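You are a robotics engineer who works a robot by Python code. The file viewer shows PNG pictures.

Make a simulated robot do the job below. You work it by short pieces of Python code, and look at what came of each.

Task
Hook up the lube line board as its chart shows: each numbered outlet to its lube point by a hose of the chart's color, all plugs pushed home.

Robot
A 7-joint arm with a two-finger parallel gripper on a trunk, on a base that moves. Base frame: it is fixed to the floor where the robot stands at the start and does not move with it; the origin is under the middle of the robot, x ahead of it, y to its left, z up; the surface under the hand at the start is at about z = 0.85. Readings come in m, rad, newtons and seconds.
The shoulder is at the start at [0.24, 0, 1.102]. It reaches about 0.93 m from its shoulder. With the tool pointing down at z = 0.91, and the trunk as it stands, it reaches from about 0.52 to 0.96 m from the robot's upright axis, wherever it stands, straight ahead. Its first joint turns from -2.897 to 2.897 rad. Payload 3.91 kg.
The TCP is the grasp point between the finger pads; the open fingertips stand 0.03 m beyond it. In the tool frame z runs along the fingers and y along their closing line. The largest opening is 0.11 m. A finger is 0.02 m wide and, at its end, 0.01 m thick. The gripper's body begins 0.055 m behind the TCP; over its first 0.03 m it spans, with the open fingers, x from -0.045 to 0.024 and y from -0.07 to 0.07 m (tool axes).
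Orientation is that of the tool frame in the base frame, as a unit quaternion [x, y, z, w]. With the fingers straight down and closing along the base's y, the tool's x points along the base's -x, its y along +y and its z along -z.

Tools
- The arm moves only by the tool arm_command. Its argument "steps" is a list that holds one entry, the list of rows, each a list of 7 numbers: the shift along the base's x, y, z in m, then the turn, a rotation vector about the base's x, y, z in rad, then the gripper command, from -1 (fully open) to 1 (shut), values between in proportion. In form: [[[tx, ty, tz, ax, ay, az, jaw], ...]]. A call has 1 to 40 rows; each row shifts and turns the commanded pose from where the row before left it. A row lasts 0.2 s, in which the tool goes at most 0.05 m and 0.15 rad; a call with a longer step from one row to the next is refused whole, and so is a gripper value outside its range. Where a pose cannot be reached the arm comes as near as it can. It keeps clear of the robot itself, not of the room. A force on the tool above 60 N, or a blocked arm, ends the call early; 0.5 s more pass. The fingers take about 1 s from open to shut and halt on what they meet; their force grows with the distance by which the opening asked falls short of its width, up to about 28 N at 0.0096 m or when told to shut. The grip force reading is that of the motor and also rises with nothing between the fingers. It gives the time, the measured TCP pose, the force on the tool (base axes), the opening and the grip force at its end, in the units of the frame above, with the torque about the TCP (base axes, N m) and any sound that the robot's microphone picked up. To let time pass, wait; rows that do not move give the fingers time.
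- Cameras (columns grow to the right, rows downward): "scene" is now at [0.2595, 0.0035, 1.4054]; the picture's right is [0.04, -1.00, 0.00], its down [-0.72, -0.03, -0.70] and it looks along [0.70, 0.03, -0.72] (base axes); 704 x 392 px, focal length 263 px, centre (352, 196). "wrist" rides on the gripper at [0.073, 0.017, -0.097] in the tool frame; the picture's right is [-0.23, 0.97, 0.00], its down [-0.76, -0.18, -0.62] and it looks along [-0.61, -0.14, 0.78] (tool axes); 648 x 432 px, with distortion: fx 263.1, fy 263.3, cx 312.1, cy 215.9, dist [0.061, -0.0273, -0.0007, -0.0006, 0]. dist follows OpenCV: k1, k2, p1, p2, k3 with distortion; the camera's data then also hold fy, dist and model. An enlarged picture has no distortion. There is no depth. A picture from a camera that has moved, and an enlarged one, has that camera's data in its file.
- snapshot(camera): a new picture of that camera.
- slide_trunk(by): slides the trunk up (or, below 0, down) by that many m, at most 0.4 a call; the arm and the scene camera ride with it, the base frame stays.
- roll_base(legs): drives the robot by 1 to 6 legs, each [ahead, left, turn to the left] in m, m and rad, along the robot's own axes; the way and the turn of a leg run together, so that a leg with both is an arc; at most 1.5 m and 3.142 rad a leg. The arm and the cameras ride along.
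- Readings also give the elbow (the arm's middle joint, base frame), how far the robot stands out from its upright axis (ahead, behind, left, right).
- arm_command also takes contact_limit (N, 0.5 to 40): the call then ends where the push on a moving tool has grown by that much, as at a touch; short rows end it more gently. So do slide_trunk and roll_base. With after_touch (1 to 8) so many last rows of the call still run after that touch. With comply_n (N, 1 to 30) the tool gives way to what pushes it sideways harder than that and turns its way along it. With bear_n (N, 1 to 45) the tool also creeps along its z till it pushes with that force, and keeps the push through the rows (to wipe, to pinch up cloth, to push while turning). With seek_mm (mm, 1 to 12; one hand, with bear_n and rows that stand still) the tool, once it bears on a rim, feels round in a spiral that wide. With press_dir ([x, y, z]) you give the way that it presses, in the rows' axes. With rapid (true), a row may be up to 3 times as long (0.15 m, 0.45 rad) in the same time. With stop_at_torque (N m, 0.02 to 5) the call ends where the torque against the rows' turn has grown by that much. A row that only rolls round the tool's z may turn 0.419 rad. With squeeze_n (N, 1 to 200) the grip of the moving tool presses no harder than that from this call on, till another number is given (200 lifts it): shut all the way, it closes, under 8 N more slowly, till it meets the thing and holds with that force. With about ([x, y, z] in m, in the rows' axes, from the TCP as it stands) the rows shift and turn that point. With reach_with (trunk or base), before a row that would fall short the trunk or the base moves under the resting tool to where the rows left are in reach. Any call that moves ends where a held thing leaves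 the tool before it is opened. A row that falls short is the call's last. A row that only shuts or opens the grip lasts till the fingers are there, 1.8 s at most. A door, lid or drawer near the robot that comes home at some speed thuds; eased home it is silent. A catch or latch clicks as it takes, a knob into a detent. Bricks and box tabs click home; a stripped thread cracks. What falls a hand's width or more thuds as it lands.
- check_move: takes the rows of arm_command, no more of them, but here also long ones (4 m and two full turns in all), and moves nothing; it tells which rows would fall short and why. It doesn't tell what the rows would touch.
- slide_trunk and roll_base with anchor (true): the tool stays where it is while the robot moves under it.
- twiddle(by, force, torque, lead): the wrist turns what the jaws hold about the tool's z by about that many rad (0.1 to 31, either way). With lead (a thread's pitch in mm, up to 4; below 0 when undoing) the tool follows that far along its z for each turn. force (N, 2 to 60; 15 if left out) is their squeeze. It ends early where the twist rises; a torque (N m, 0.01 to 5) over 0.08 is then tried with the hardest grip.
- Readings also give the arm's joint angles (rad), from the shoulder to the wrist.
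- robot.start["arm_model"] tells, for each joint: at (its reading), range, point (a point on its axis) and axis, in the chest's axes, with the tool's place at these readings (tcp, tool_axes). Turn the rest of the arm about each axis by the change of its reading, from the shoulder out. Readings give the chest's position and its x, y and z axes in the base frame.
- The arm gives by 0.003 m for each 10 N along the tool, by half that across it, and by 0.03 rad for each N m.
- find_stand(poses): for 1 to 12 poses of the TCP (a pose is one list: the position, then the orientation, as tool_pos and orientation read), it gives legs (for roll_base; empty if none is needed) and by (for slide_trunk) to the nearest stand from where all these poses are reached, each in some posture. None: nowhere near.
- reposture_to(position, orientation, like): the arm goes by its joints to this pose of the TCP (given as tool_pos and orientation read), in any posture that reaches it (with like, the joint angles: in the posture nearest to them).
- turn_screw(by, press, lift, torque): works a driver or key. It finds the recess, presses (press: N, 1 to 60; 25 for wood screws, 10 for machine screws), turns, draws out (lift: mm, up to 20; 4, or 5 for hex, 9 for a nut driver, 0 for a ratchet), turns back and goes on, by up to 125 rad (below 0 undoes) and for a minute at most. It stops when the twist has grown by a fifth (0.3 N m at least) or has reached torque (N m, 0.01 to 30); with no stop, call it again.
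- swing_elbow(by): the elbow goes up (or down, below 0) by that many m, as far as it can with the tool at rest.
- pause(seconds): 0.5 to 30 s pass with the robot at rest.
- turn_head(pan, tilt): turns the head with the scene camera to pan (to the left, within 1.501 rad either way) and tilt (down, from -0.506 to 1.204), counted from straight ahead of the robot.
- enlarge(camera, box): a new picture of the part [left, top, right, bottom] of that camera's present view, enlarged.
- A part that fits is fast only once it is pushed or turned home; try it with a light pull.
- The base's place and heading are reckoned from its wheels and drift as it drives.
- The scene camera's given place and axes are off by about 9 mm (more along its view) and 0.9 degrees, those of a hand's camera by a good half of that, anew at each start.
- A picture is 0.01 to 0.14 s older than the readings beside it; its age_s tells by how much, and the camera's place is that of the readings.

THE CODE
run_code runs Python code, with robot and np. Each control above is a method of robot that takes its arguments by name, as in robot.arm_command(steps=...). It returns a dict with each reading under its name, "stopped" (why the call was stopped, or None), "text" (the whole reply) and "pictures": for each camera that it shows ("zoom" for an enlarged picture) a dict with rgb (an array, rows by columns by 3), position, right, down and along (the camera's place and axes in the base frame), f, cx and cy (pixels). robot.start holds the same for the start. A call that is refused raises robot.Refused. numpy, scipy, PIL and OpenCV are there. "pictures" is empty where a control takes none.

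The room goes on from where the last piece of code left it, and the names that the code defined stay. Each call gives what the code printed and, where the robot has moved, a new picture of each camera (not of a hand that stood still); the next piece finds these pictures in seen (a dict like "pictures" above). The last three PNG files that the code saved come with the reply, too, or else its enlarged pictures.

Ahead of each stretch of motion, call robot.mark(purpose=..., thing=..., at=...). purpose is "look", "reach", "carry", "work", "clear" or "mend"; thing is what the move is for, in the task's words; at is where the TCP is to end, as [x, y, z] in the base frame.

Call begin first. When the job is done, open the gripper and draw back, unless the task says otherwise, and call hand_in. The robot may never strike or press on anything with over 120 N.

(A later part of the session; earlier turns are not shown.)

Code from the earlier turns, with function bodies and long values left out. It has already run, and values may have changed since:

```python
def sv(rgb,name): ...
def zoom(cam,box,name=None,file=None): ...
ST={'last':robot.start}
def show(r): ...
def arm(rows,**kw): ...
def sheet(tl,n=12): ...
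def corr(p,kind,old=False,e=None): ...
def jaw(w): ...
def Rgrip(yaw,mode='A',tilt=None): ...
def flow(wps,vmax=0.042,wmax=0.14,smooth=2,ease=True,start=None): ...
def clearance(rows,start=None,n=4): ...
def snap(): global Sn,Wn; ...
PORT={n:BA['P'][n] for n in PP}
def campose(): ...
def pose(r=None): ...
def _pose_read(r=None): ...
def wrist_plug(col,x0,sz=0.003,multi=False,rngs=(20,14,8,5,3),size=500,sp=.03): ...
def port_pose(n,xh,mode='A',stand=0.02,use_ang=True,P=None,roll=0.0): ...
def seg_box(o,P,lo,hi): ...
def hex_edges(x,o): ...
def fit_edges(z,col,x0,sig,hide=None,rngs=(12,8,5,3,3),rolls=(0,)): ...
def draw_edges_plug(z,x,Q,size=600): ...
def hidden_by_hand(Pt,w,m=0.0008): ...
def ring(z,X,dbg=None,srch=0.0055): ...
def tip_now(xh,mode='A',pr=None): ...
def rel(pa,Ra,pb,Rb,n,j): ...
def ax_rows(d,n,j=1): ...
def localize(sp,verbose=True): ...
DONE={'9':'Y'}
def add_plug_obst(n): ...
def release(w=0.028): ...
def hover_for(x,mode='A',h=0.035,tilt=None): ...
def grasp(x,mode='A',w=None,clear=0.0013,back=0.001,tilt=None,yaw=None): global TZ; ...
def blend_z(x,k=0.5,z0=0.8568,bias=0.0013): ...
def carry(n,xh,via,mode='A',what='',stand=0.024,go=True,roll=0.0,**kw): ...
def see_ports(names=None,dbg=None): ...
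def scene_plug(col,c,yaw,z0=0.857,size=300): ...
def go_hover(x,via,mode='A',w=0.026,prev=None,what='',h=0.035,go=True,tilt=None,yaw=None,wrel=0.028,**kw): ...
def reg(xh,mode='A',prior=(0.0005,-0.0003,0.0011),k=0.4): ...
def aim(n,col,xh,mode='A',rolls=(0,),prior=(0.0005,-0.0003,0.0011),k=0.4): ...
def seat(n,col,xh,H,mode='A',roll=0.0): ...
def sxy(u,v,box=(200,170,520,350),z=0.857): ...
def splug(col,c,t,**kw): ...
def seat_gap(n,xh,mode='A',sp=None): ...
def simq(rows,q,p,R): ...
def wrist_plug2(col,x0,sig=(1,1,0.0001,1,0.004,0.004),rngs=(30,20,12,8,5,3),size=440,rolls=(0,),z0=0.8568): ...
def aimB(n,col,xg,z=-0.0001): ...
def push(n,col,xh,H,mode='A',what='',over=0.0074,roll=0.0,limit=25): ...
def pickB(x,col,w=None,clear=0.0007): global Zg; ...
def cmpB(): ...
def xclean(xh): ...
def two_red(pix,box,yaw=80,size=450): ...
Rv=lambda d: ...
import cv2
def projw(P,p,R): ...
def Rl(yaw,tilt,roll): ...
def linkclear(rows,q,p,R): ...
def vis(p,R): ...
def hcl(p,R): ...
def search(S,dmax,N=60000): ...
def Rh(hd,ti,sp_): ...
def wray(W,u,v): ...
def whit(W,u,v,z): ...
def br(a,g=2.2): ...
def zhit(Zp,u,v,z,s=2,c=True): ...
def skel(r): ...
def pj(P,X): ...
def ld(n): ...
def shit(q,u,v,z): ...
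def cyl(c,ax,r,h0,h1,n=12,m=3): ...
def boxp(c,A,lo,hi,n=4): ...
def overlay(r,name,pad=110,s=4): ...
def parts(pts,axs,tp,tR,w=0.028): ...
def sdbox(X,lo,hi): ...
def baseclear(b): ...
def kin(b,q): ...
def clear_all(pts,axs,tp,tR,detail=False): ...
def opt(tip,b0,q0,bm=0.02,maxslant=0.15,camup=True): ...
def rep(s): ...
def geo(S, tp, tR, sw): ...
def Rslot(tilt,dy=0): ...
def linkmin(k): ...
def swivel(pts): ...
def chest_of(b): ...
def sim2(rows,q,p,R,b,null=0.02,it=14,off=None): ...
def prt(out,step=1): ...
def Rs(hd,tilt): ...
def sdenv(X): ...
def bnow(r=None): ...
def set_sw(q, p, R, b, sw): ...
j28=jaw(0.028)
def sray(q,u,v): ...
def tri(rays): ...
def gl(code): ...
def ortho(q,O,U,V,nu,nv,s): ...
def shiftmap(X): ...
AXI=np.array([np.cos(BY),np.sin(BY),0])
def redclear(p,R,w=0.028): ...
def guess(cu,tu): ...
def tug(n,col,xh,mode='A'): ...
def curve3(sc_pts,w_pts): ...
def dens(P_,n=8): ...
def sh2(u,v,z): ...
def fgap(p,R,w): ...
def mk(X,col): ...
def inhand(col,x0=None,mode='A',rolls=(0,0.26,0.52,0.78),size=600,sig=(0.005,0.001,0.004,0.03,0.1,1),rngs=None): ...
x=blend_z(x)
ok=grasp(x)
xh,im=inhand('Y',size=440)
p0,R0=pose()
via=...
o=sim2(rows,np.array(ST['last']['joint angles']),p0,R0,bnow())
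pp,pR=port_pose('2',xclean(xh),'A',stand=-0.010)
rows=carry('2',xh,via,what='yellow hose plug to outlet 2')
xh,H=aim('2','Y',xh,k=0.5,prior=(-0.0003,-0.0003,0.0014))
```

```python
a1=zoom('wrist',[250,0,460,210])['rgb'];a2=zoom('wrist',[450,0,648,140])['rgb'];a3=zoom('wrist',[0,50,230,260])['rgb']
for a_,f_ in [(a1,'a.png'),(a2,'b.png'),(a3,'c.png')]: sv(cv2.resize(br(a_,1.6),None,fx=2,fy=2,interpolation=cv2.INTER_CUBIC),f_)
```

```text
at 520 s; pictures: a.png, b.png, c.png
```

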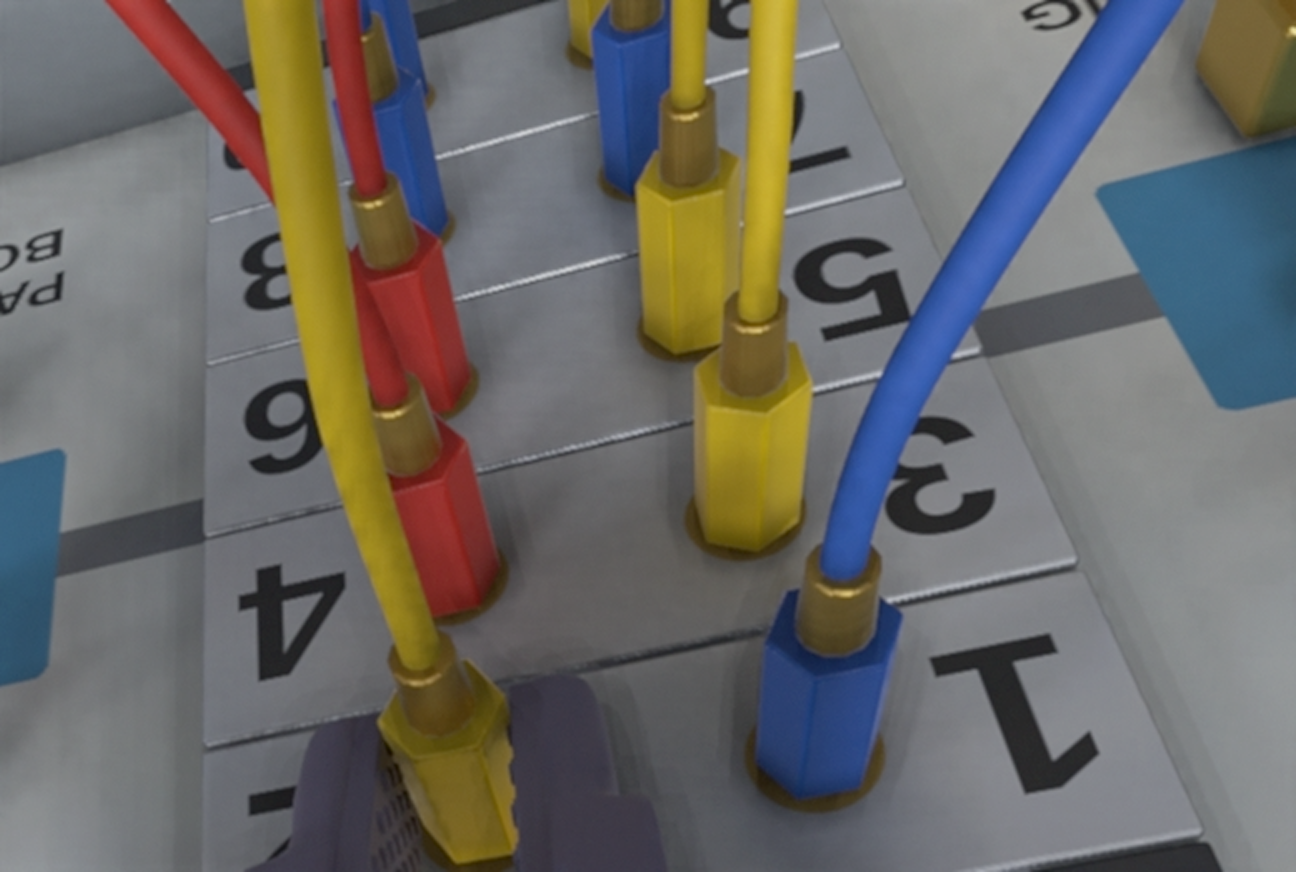

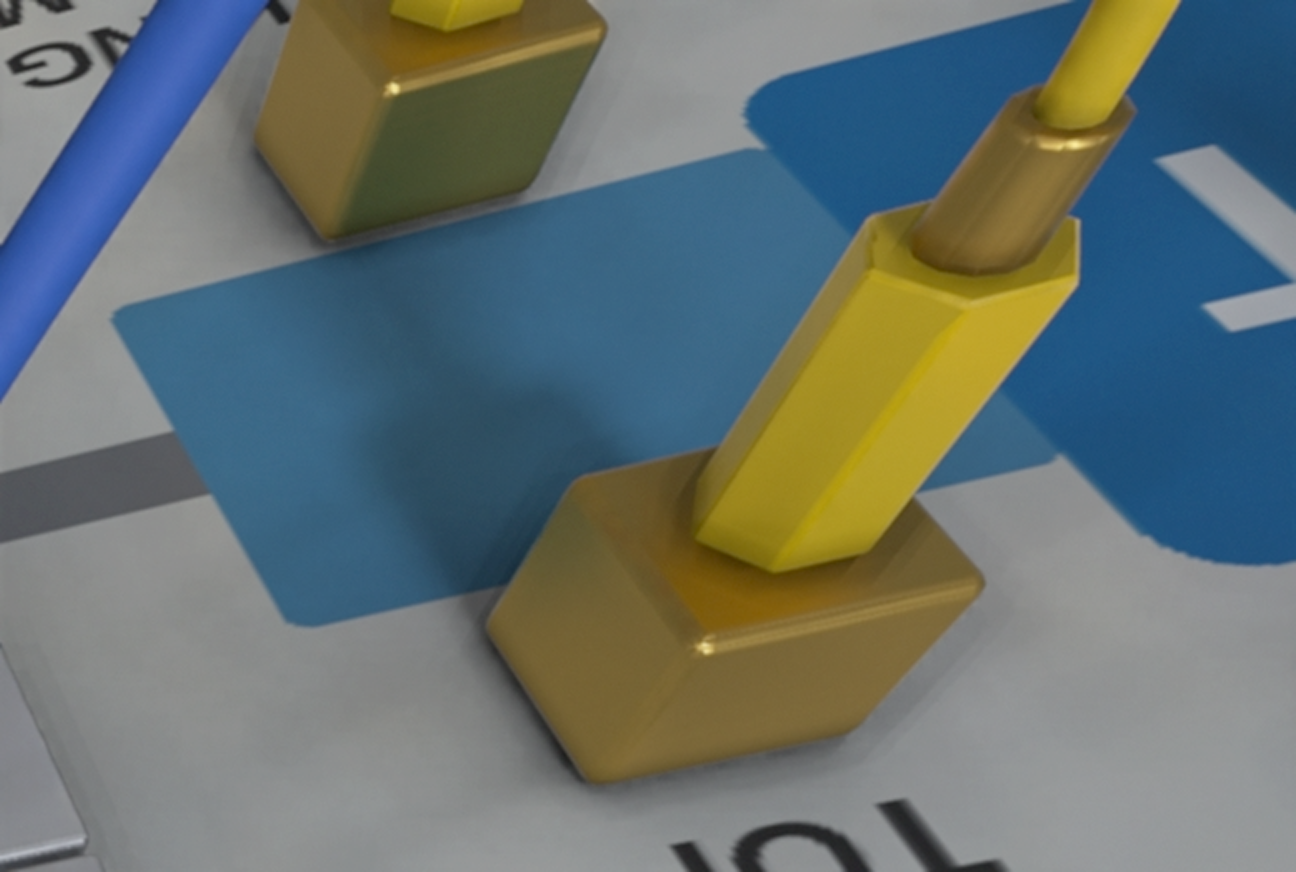

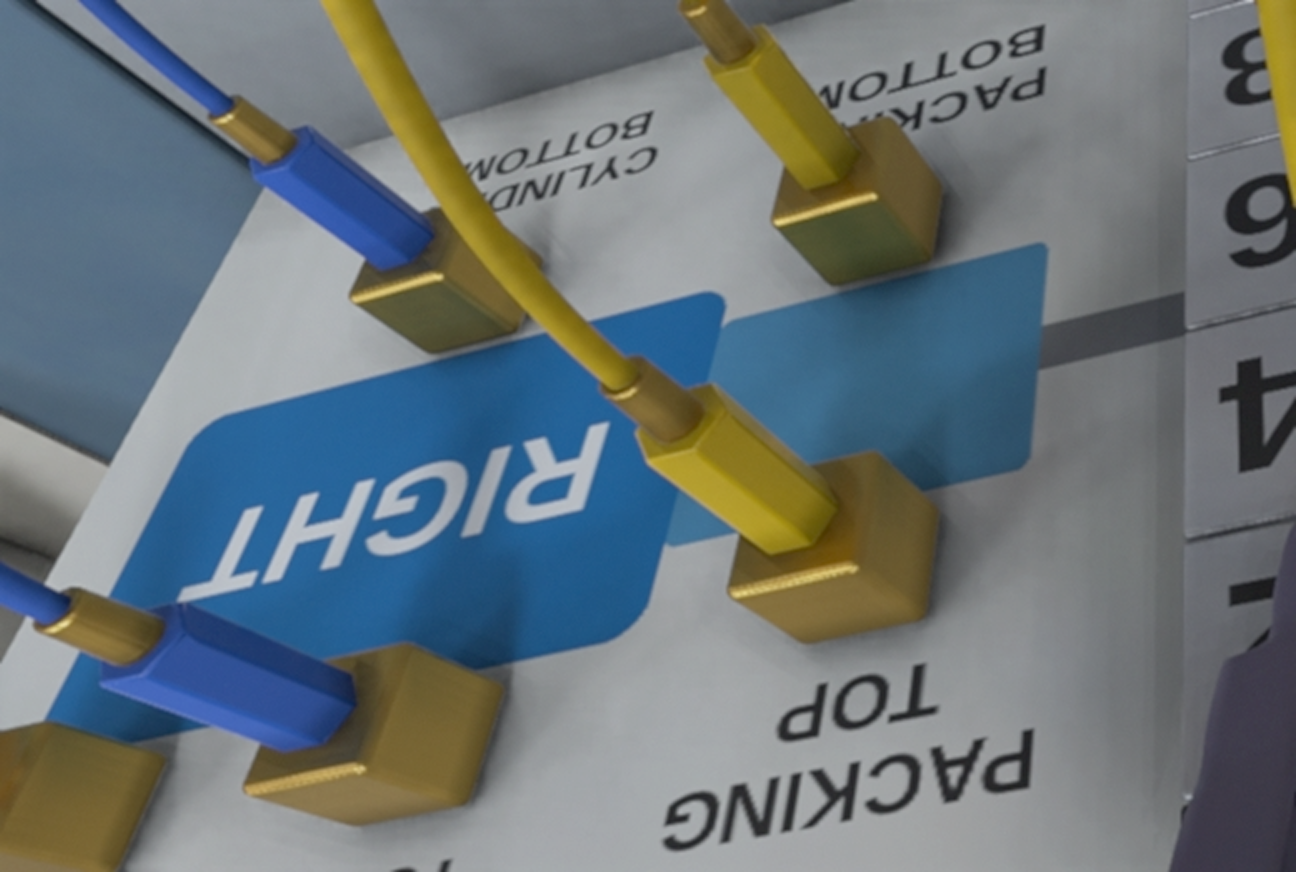

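```python
p0,R0=pose();END=np.array([0.64,-0.33,1.22]);RE=Rgrip(np.radians(-10),tilt=20)
wps=[(p0-0.055*R0[:,2],R0,j28,0.7),(np.array([0.73,-0.12,1.21]),R0,jaw(0.07)),(END,RE,-1)]
j_=ST['jaw'];ST['jaw']=j28;rows=flow(wps);ST['jaw']=j_
t=robot.check_move(steps=[rows])['text'];print(len(rows),t,clearance(rows[2:],(p0+np.sum(np.array(rows)[:2,:3],0),R0)))
if t.startswith('every row'):
    robot.mark(purpose='clear',thing='yellow hose plug seated in outlet 2',at=list(map(float,END)))
    r=release();print(r['width'],r.get('heard'));r=arm(rows);show(r);snap()
    sv(cv2.resize(zoom('scene',[200,130,500,310])['rgb'],None,fx=2,fy=2,interpolation=cv2.INTER_CUBIC),'a.png')
    sv(cv2.resize(zoom('scene',[225,150,375,235])['rgb'],None,fx=2,fy=2,interpolation=cv2.INTER_CUBIC),'b.png')
    sv(cv2.resize(zoom('scene',[240,0,460,140])['rgb'],None,fx=1.5,fy=1.5,interpolation=cv2.INTER_CUBIC),'c.png')
```

```text
14 every row is in reach [('block', (0.027, 0)), ('plug1', (0.0365, 0)), ('board', (0.0478, 0)), ('chart', (0.0537, 0))]
0.0287 None
{'stopped': None, 'time': 524.0, 'tool_pos': [0.6391, -0.3285, 1.2174], 'orientation': [0.085, 0.981, -0.013, 0.173], 'contact_force': [-0.6, 0.8, 0.5], 'moment': [0.02, 0.0, 0.02], 'width': 0.108, 'grip_force': 0.0, 'joint angles': [1.653, 1.789, -1.087, 1.738, -1.377, 1.669, -2.782], 'elbow': [0.2478, -0.3573, 1.2534]}
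{"joints allow a turn about the tool's z of": [2.443, -0.175]}
cam in tool [ 0.0745  0.0162 -0.0968] fk [ 0.6398 -0.329   1.2181] read [0.6391, -0.3285, 1.2174]
at 524 s; pictures: scene, wrist, a.png, b.png, c.png
```

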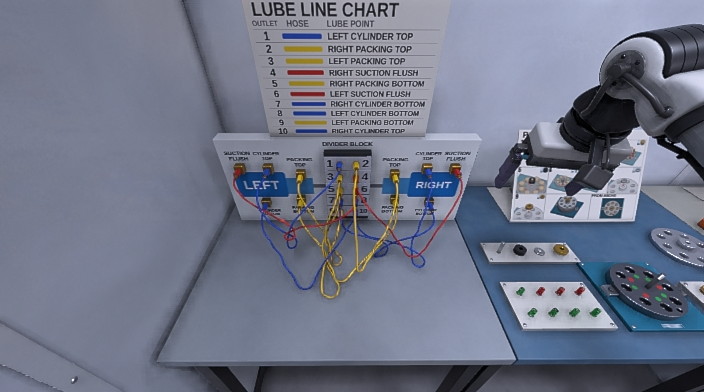

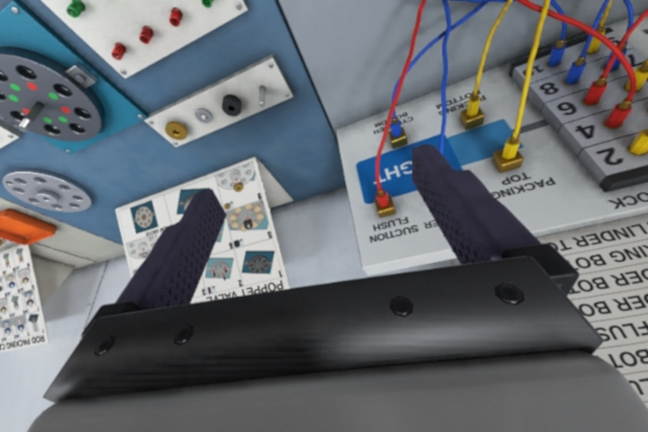

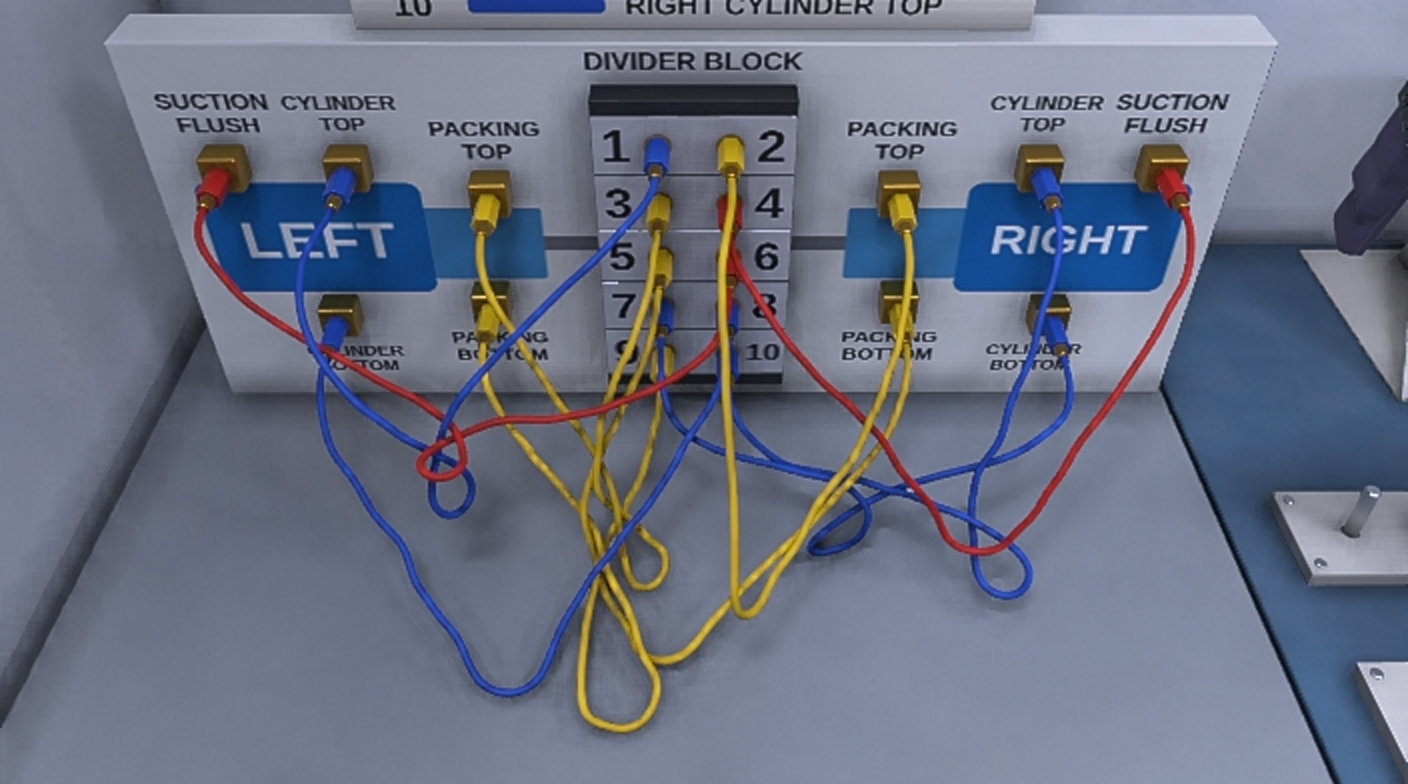

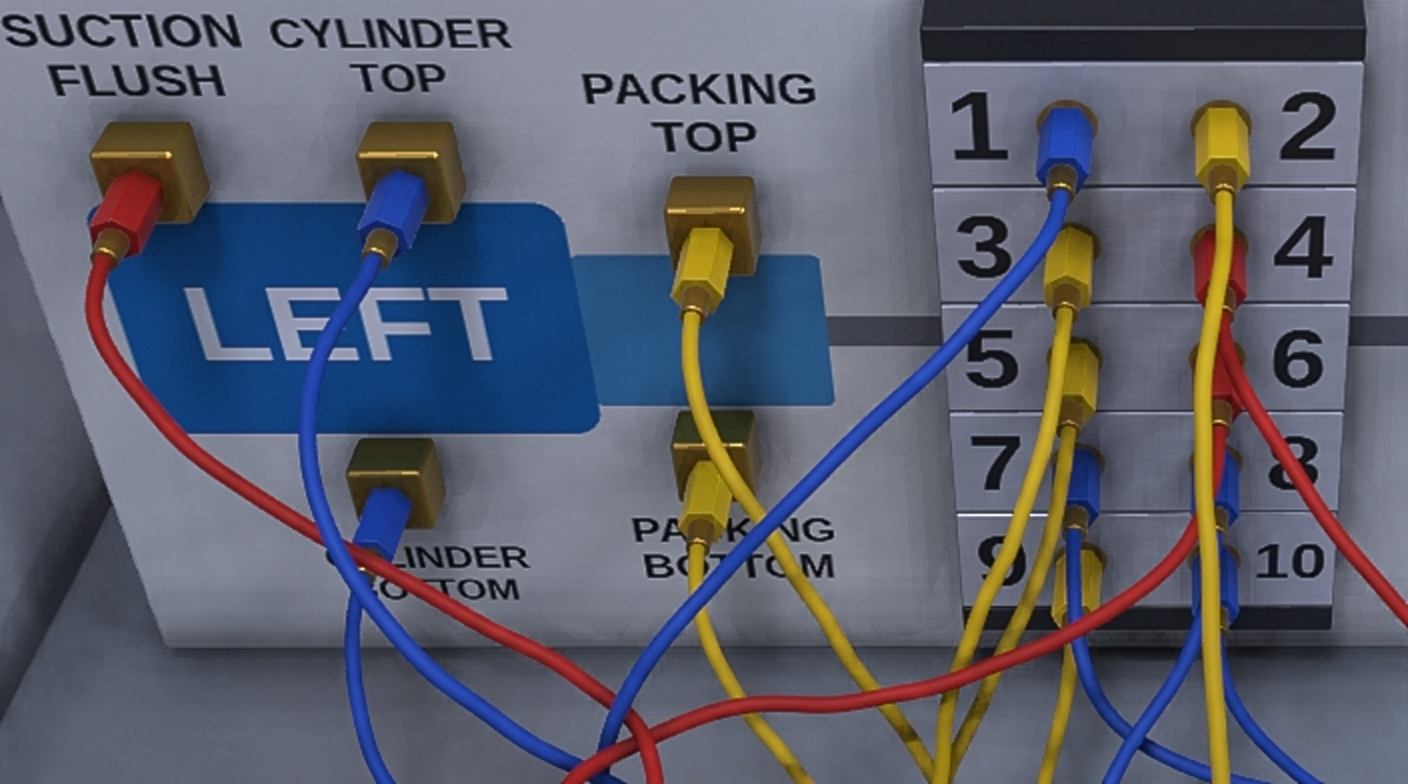

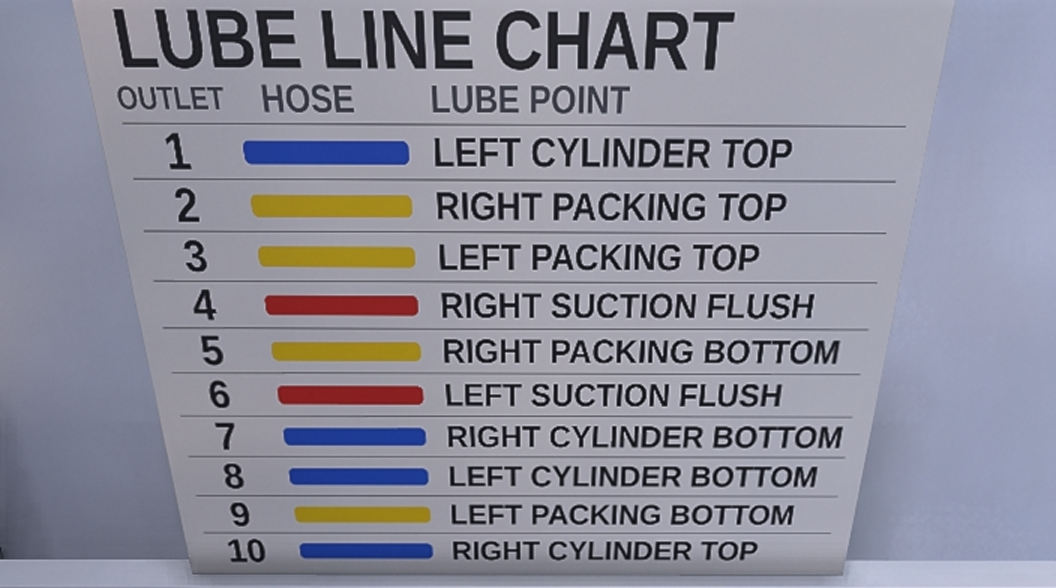

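```python
sv(cv2.resize(br(zoom('scene',[335,205,445,270])['rgb'],1.5),None,fx=2,fy=2,interpolation=cv2.INTER_CUBIC),'a.png')
sv(cv2.resize(br(zoom('scene',[295,195,375,265])['rgb'],1.5),None,fx=2,fy=2,interpolation=cv2.INTER_CUBIC),'b.png')
sv(cv2.resize(br(zoom('scene',[300,240,380,302])['rgb'],1.5),None,fx=2,fy=2,interpolation=cv2.INTER_CUBIC),'c.png')
print(DONE,len(DONE))
```

```text
{'9': 'Y', 'LPB': 'Y', '10': 'B', 'RCB': 'B', 'RCT': 'B', '7': 'B', 'RPB': 'Y', 'LPT': 'Y', '8': 'B', '5': 'Y', '3': 'Y', 'LCB': 'B', 'RSF': 'R', '6': 'R', '4': 'R', 'LSF': 'R', '1': 'B', 'LCT': 'B', 'RPT': 'Y', '2': 'Y'} 20
at 524 s; pictures: a.png, b.png, c.png
```

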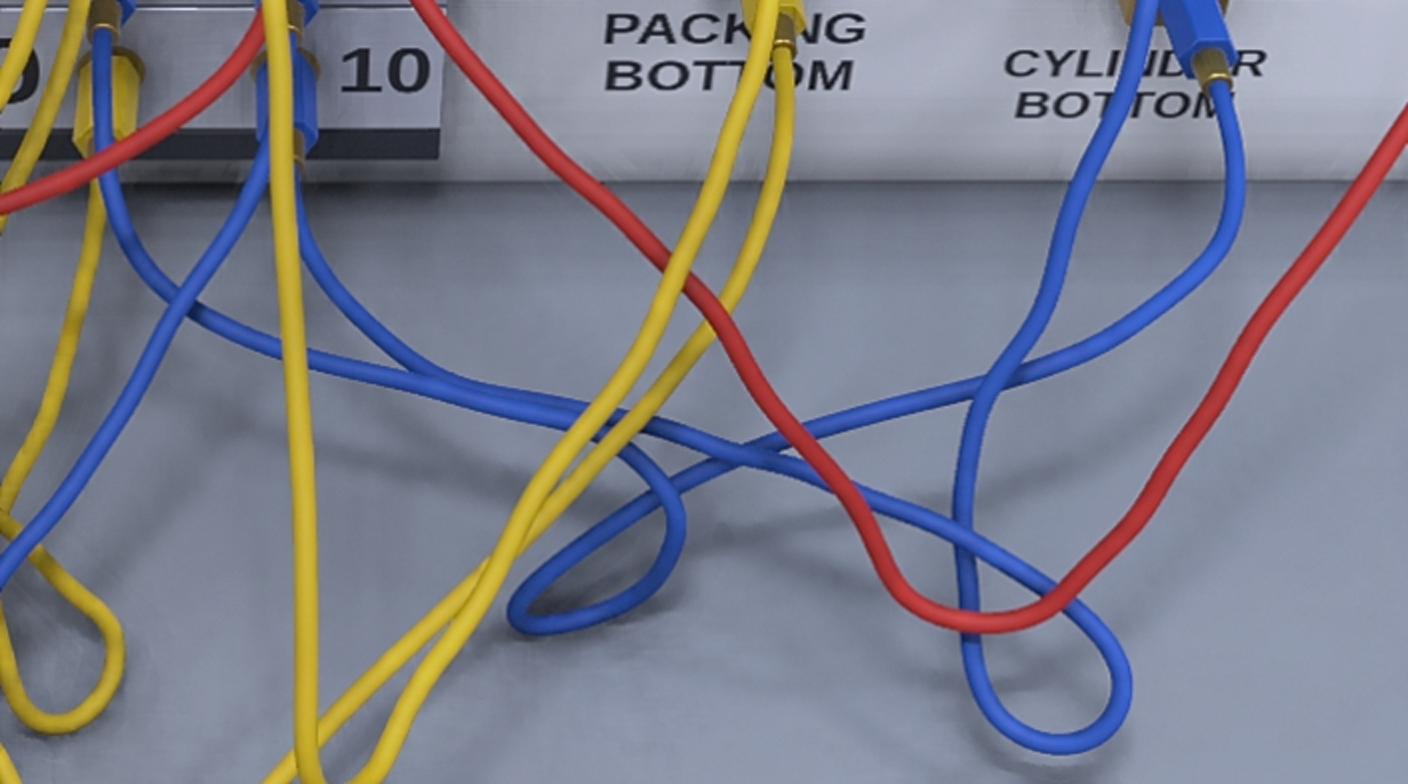

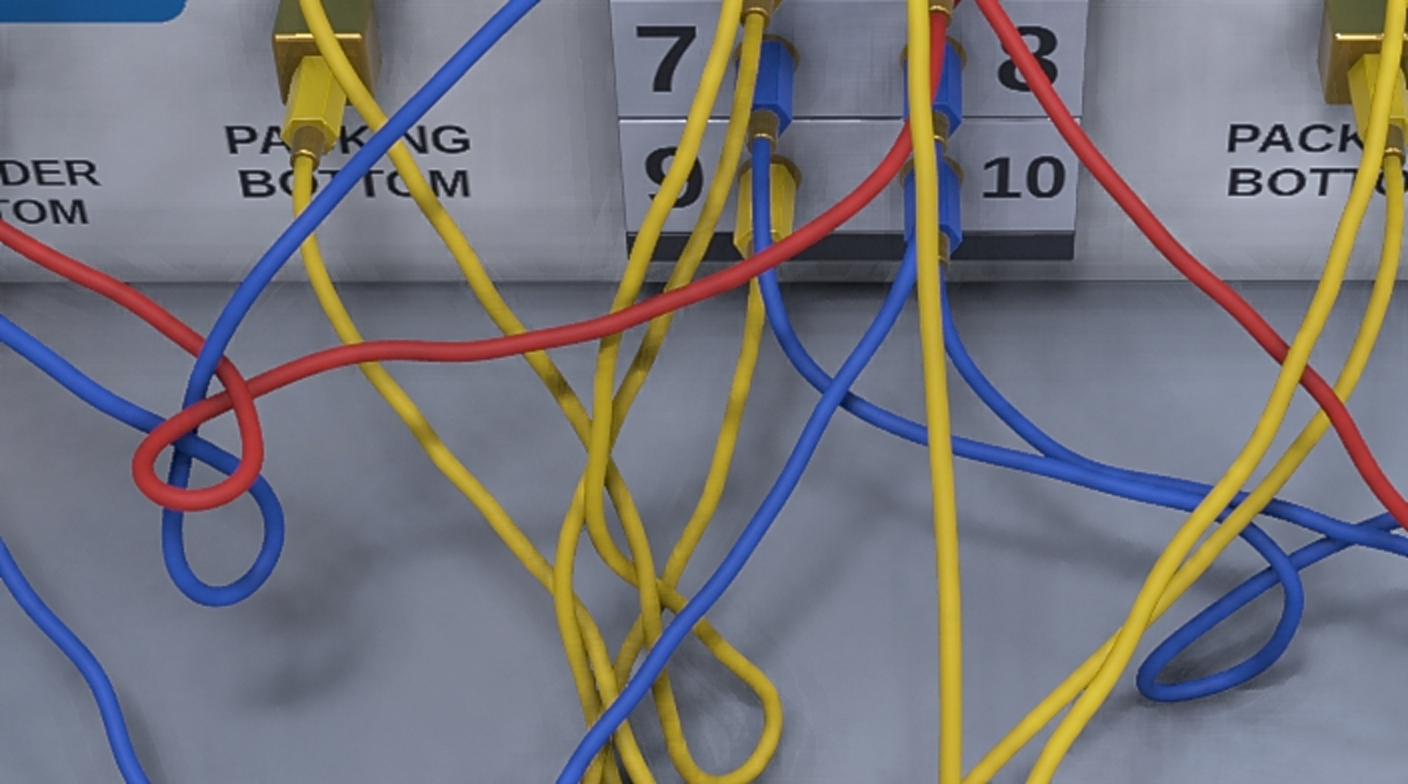

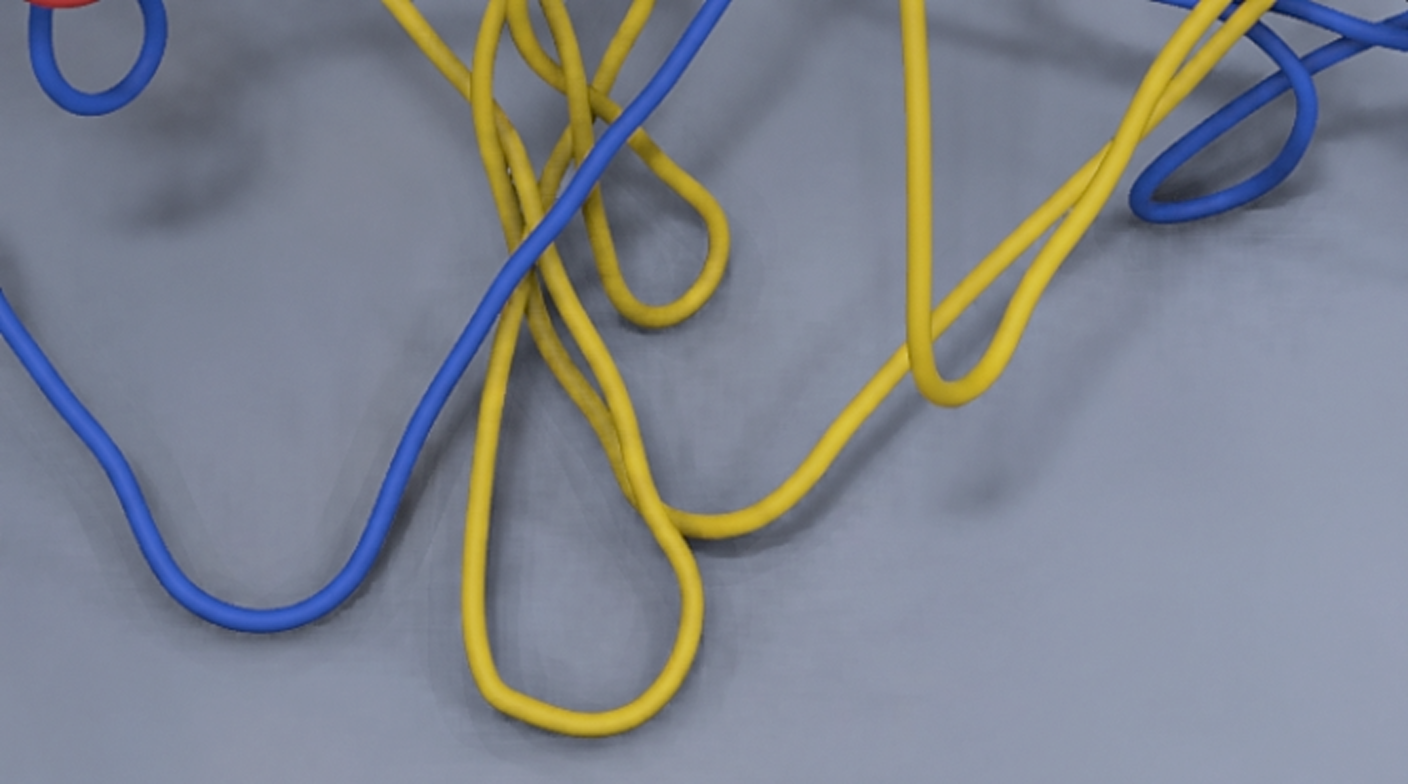

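```python
tiles=[];Sc=corr(Sn,'S')
for n in ['9','7','LPB','RPB','LCB','RCB','10','LSF']:
    c=pj(Sc,PORT[n]-0.018*AXI)[0][0];Zs=zoom('scene',[c[0]-25,c[1]-14,c[0]+25,c[1]+14]);q=corr(Zs,'S');im=Zs['rgb'].copy()
    for s_,col in [(0,(0,255,0)),(0.026,(255,0,255)),(0.036,(0,255,255))]:
        X=cyl(PORT[n]-s_*AXI,AXI,0.0074 if s_<0.03 else 0.0036,0,0,n=24,m=1);cv2.polylines(im,[pj(q,X)[0].astype(np.int32)],True,col,1)
    im=im[:,176:528].copy();cv2.putText(im,n,(5,25),0,0.9,(255,255,255),2);tiles.append(im)
sv(sheet(tiles,4),'a.png')
```

```text
at 524 s; pictures: a.png
```

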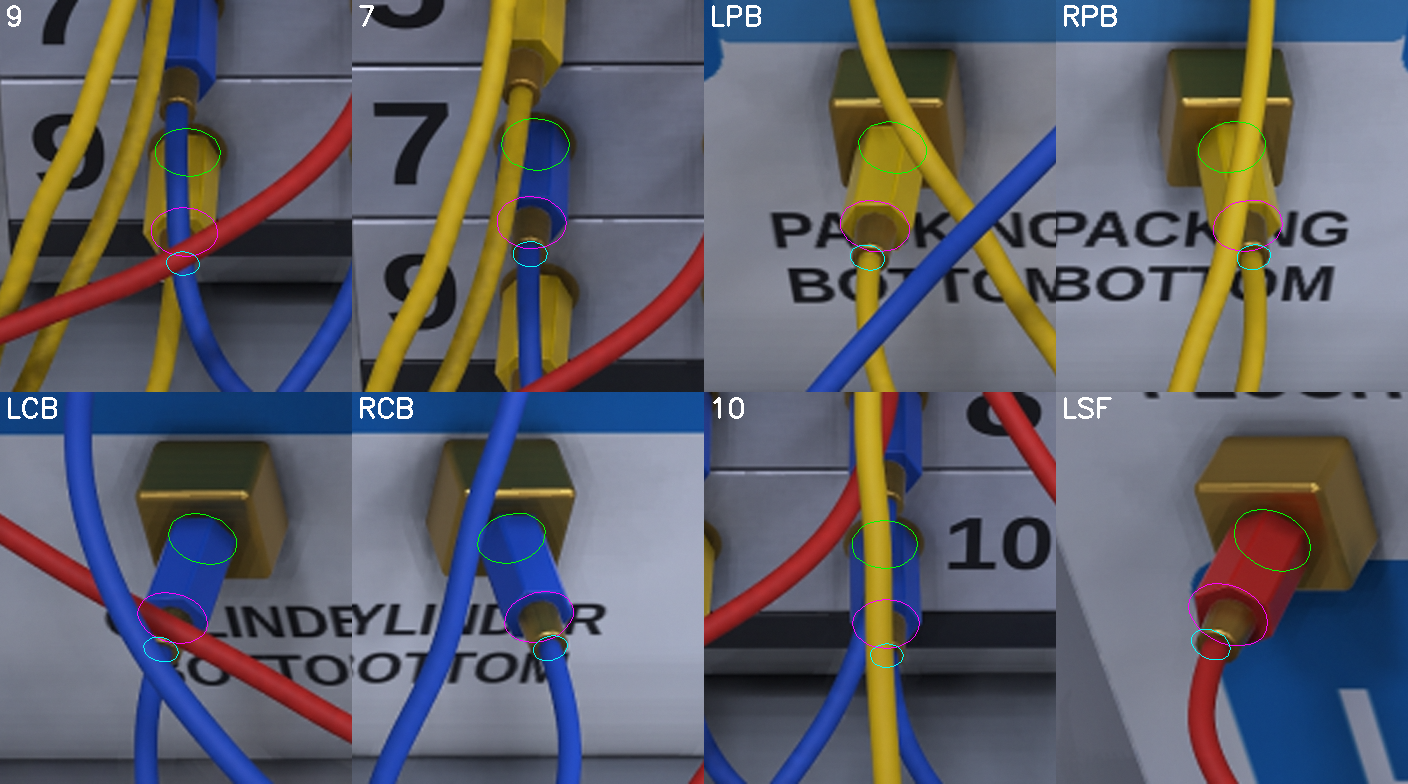

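Request:
hand_in()

```text
Handed in.
```

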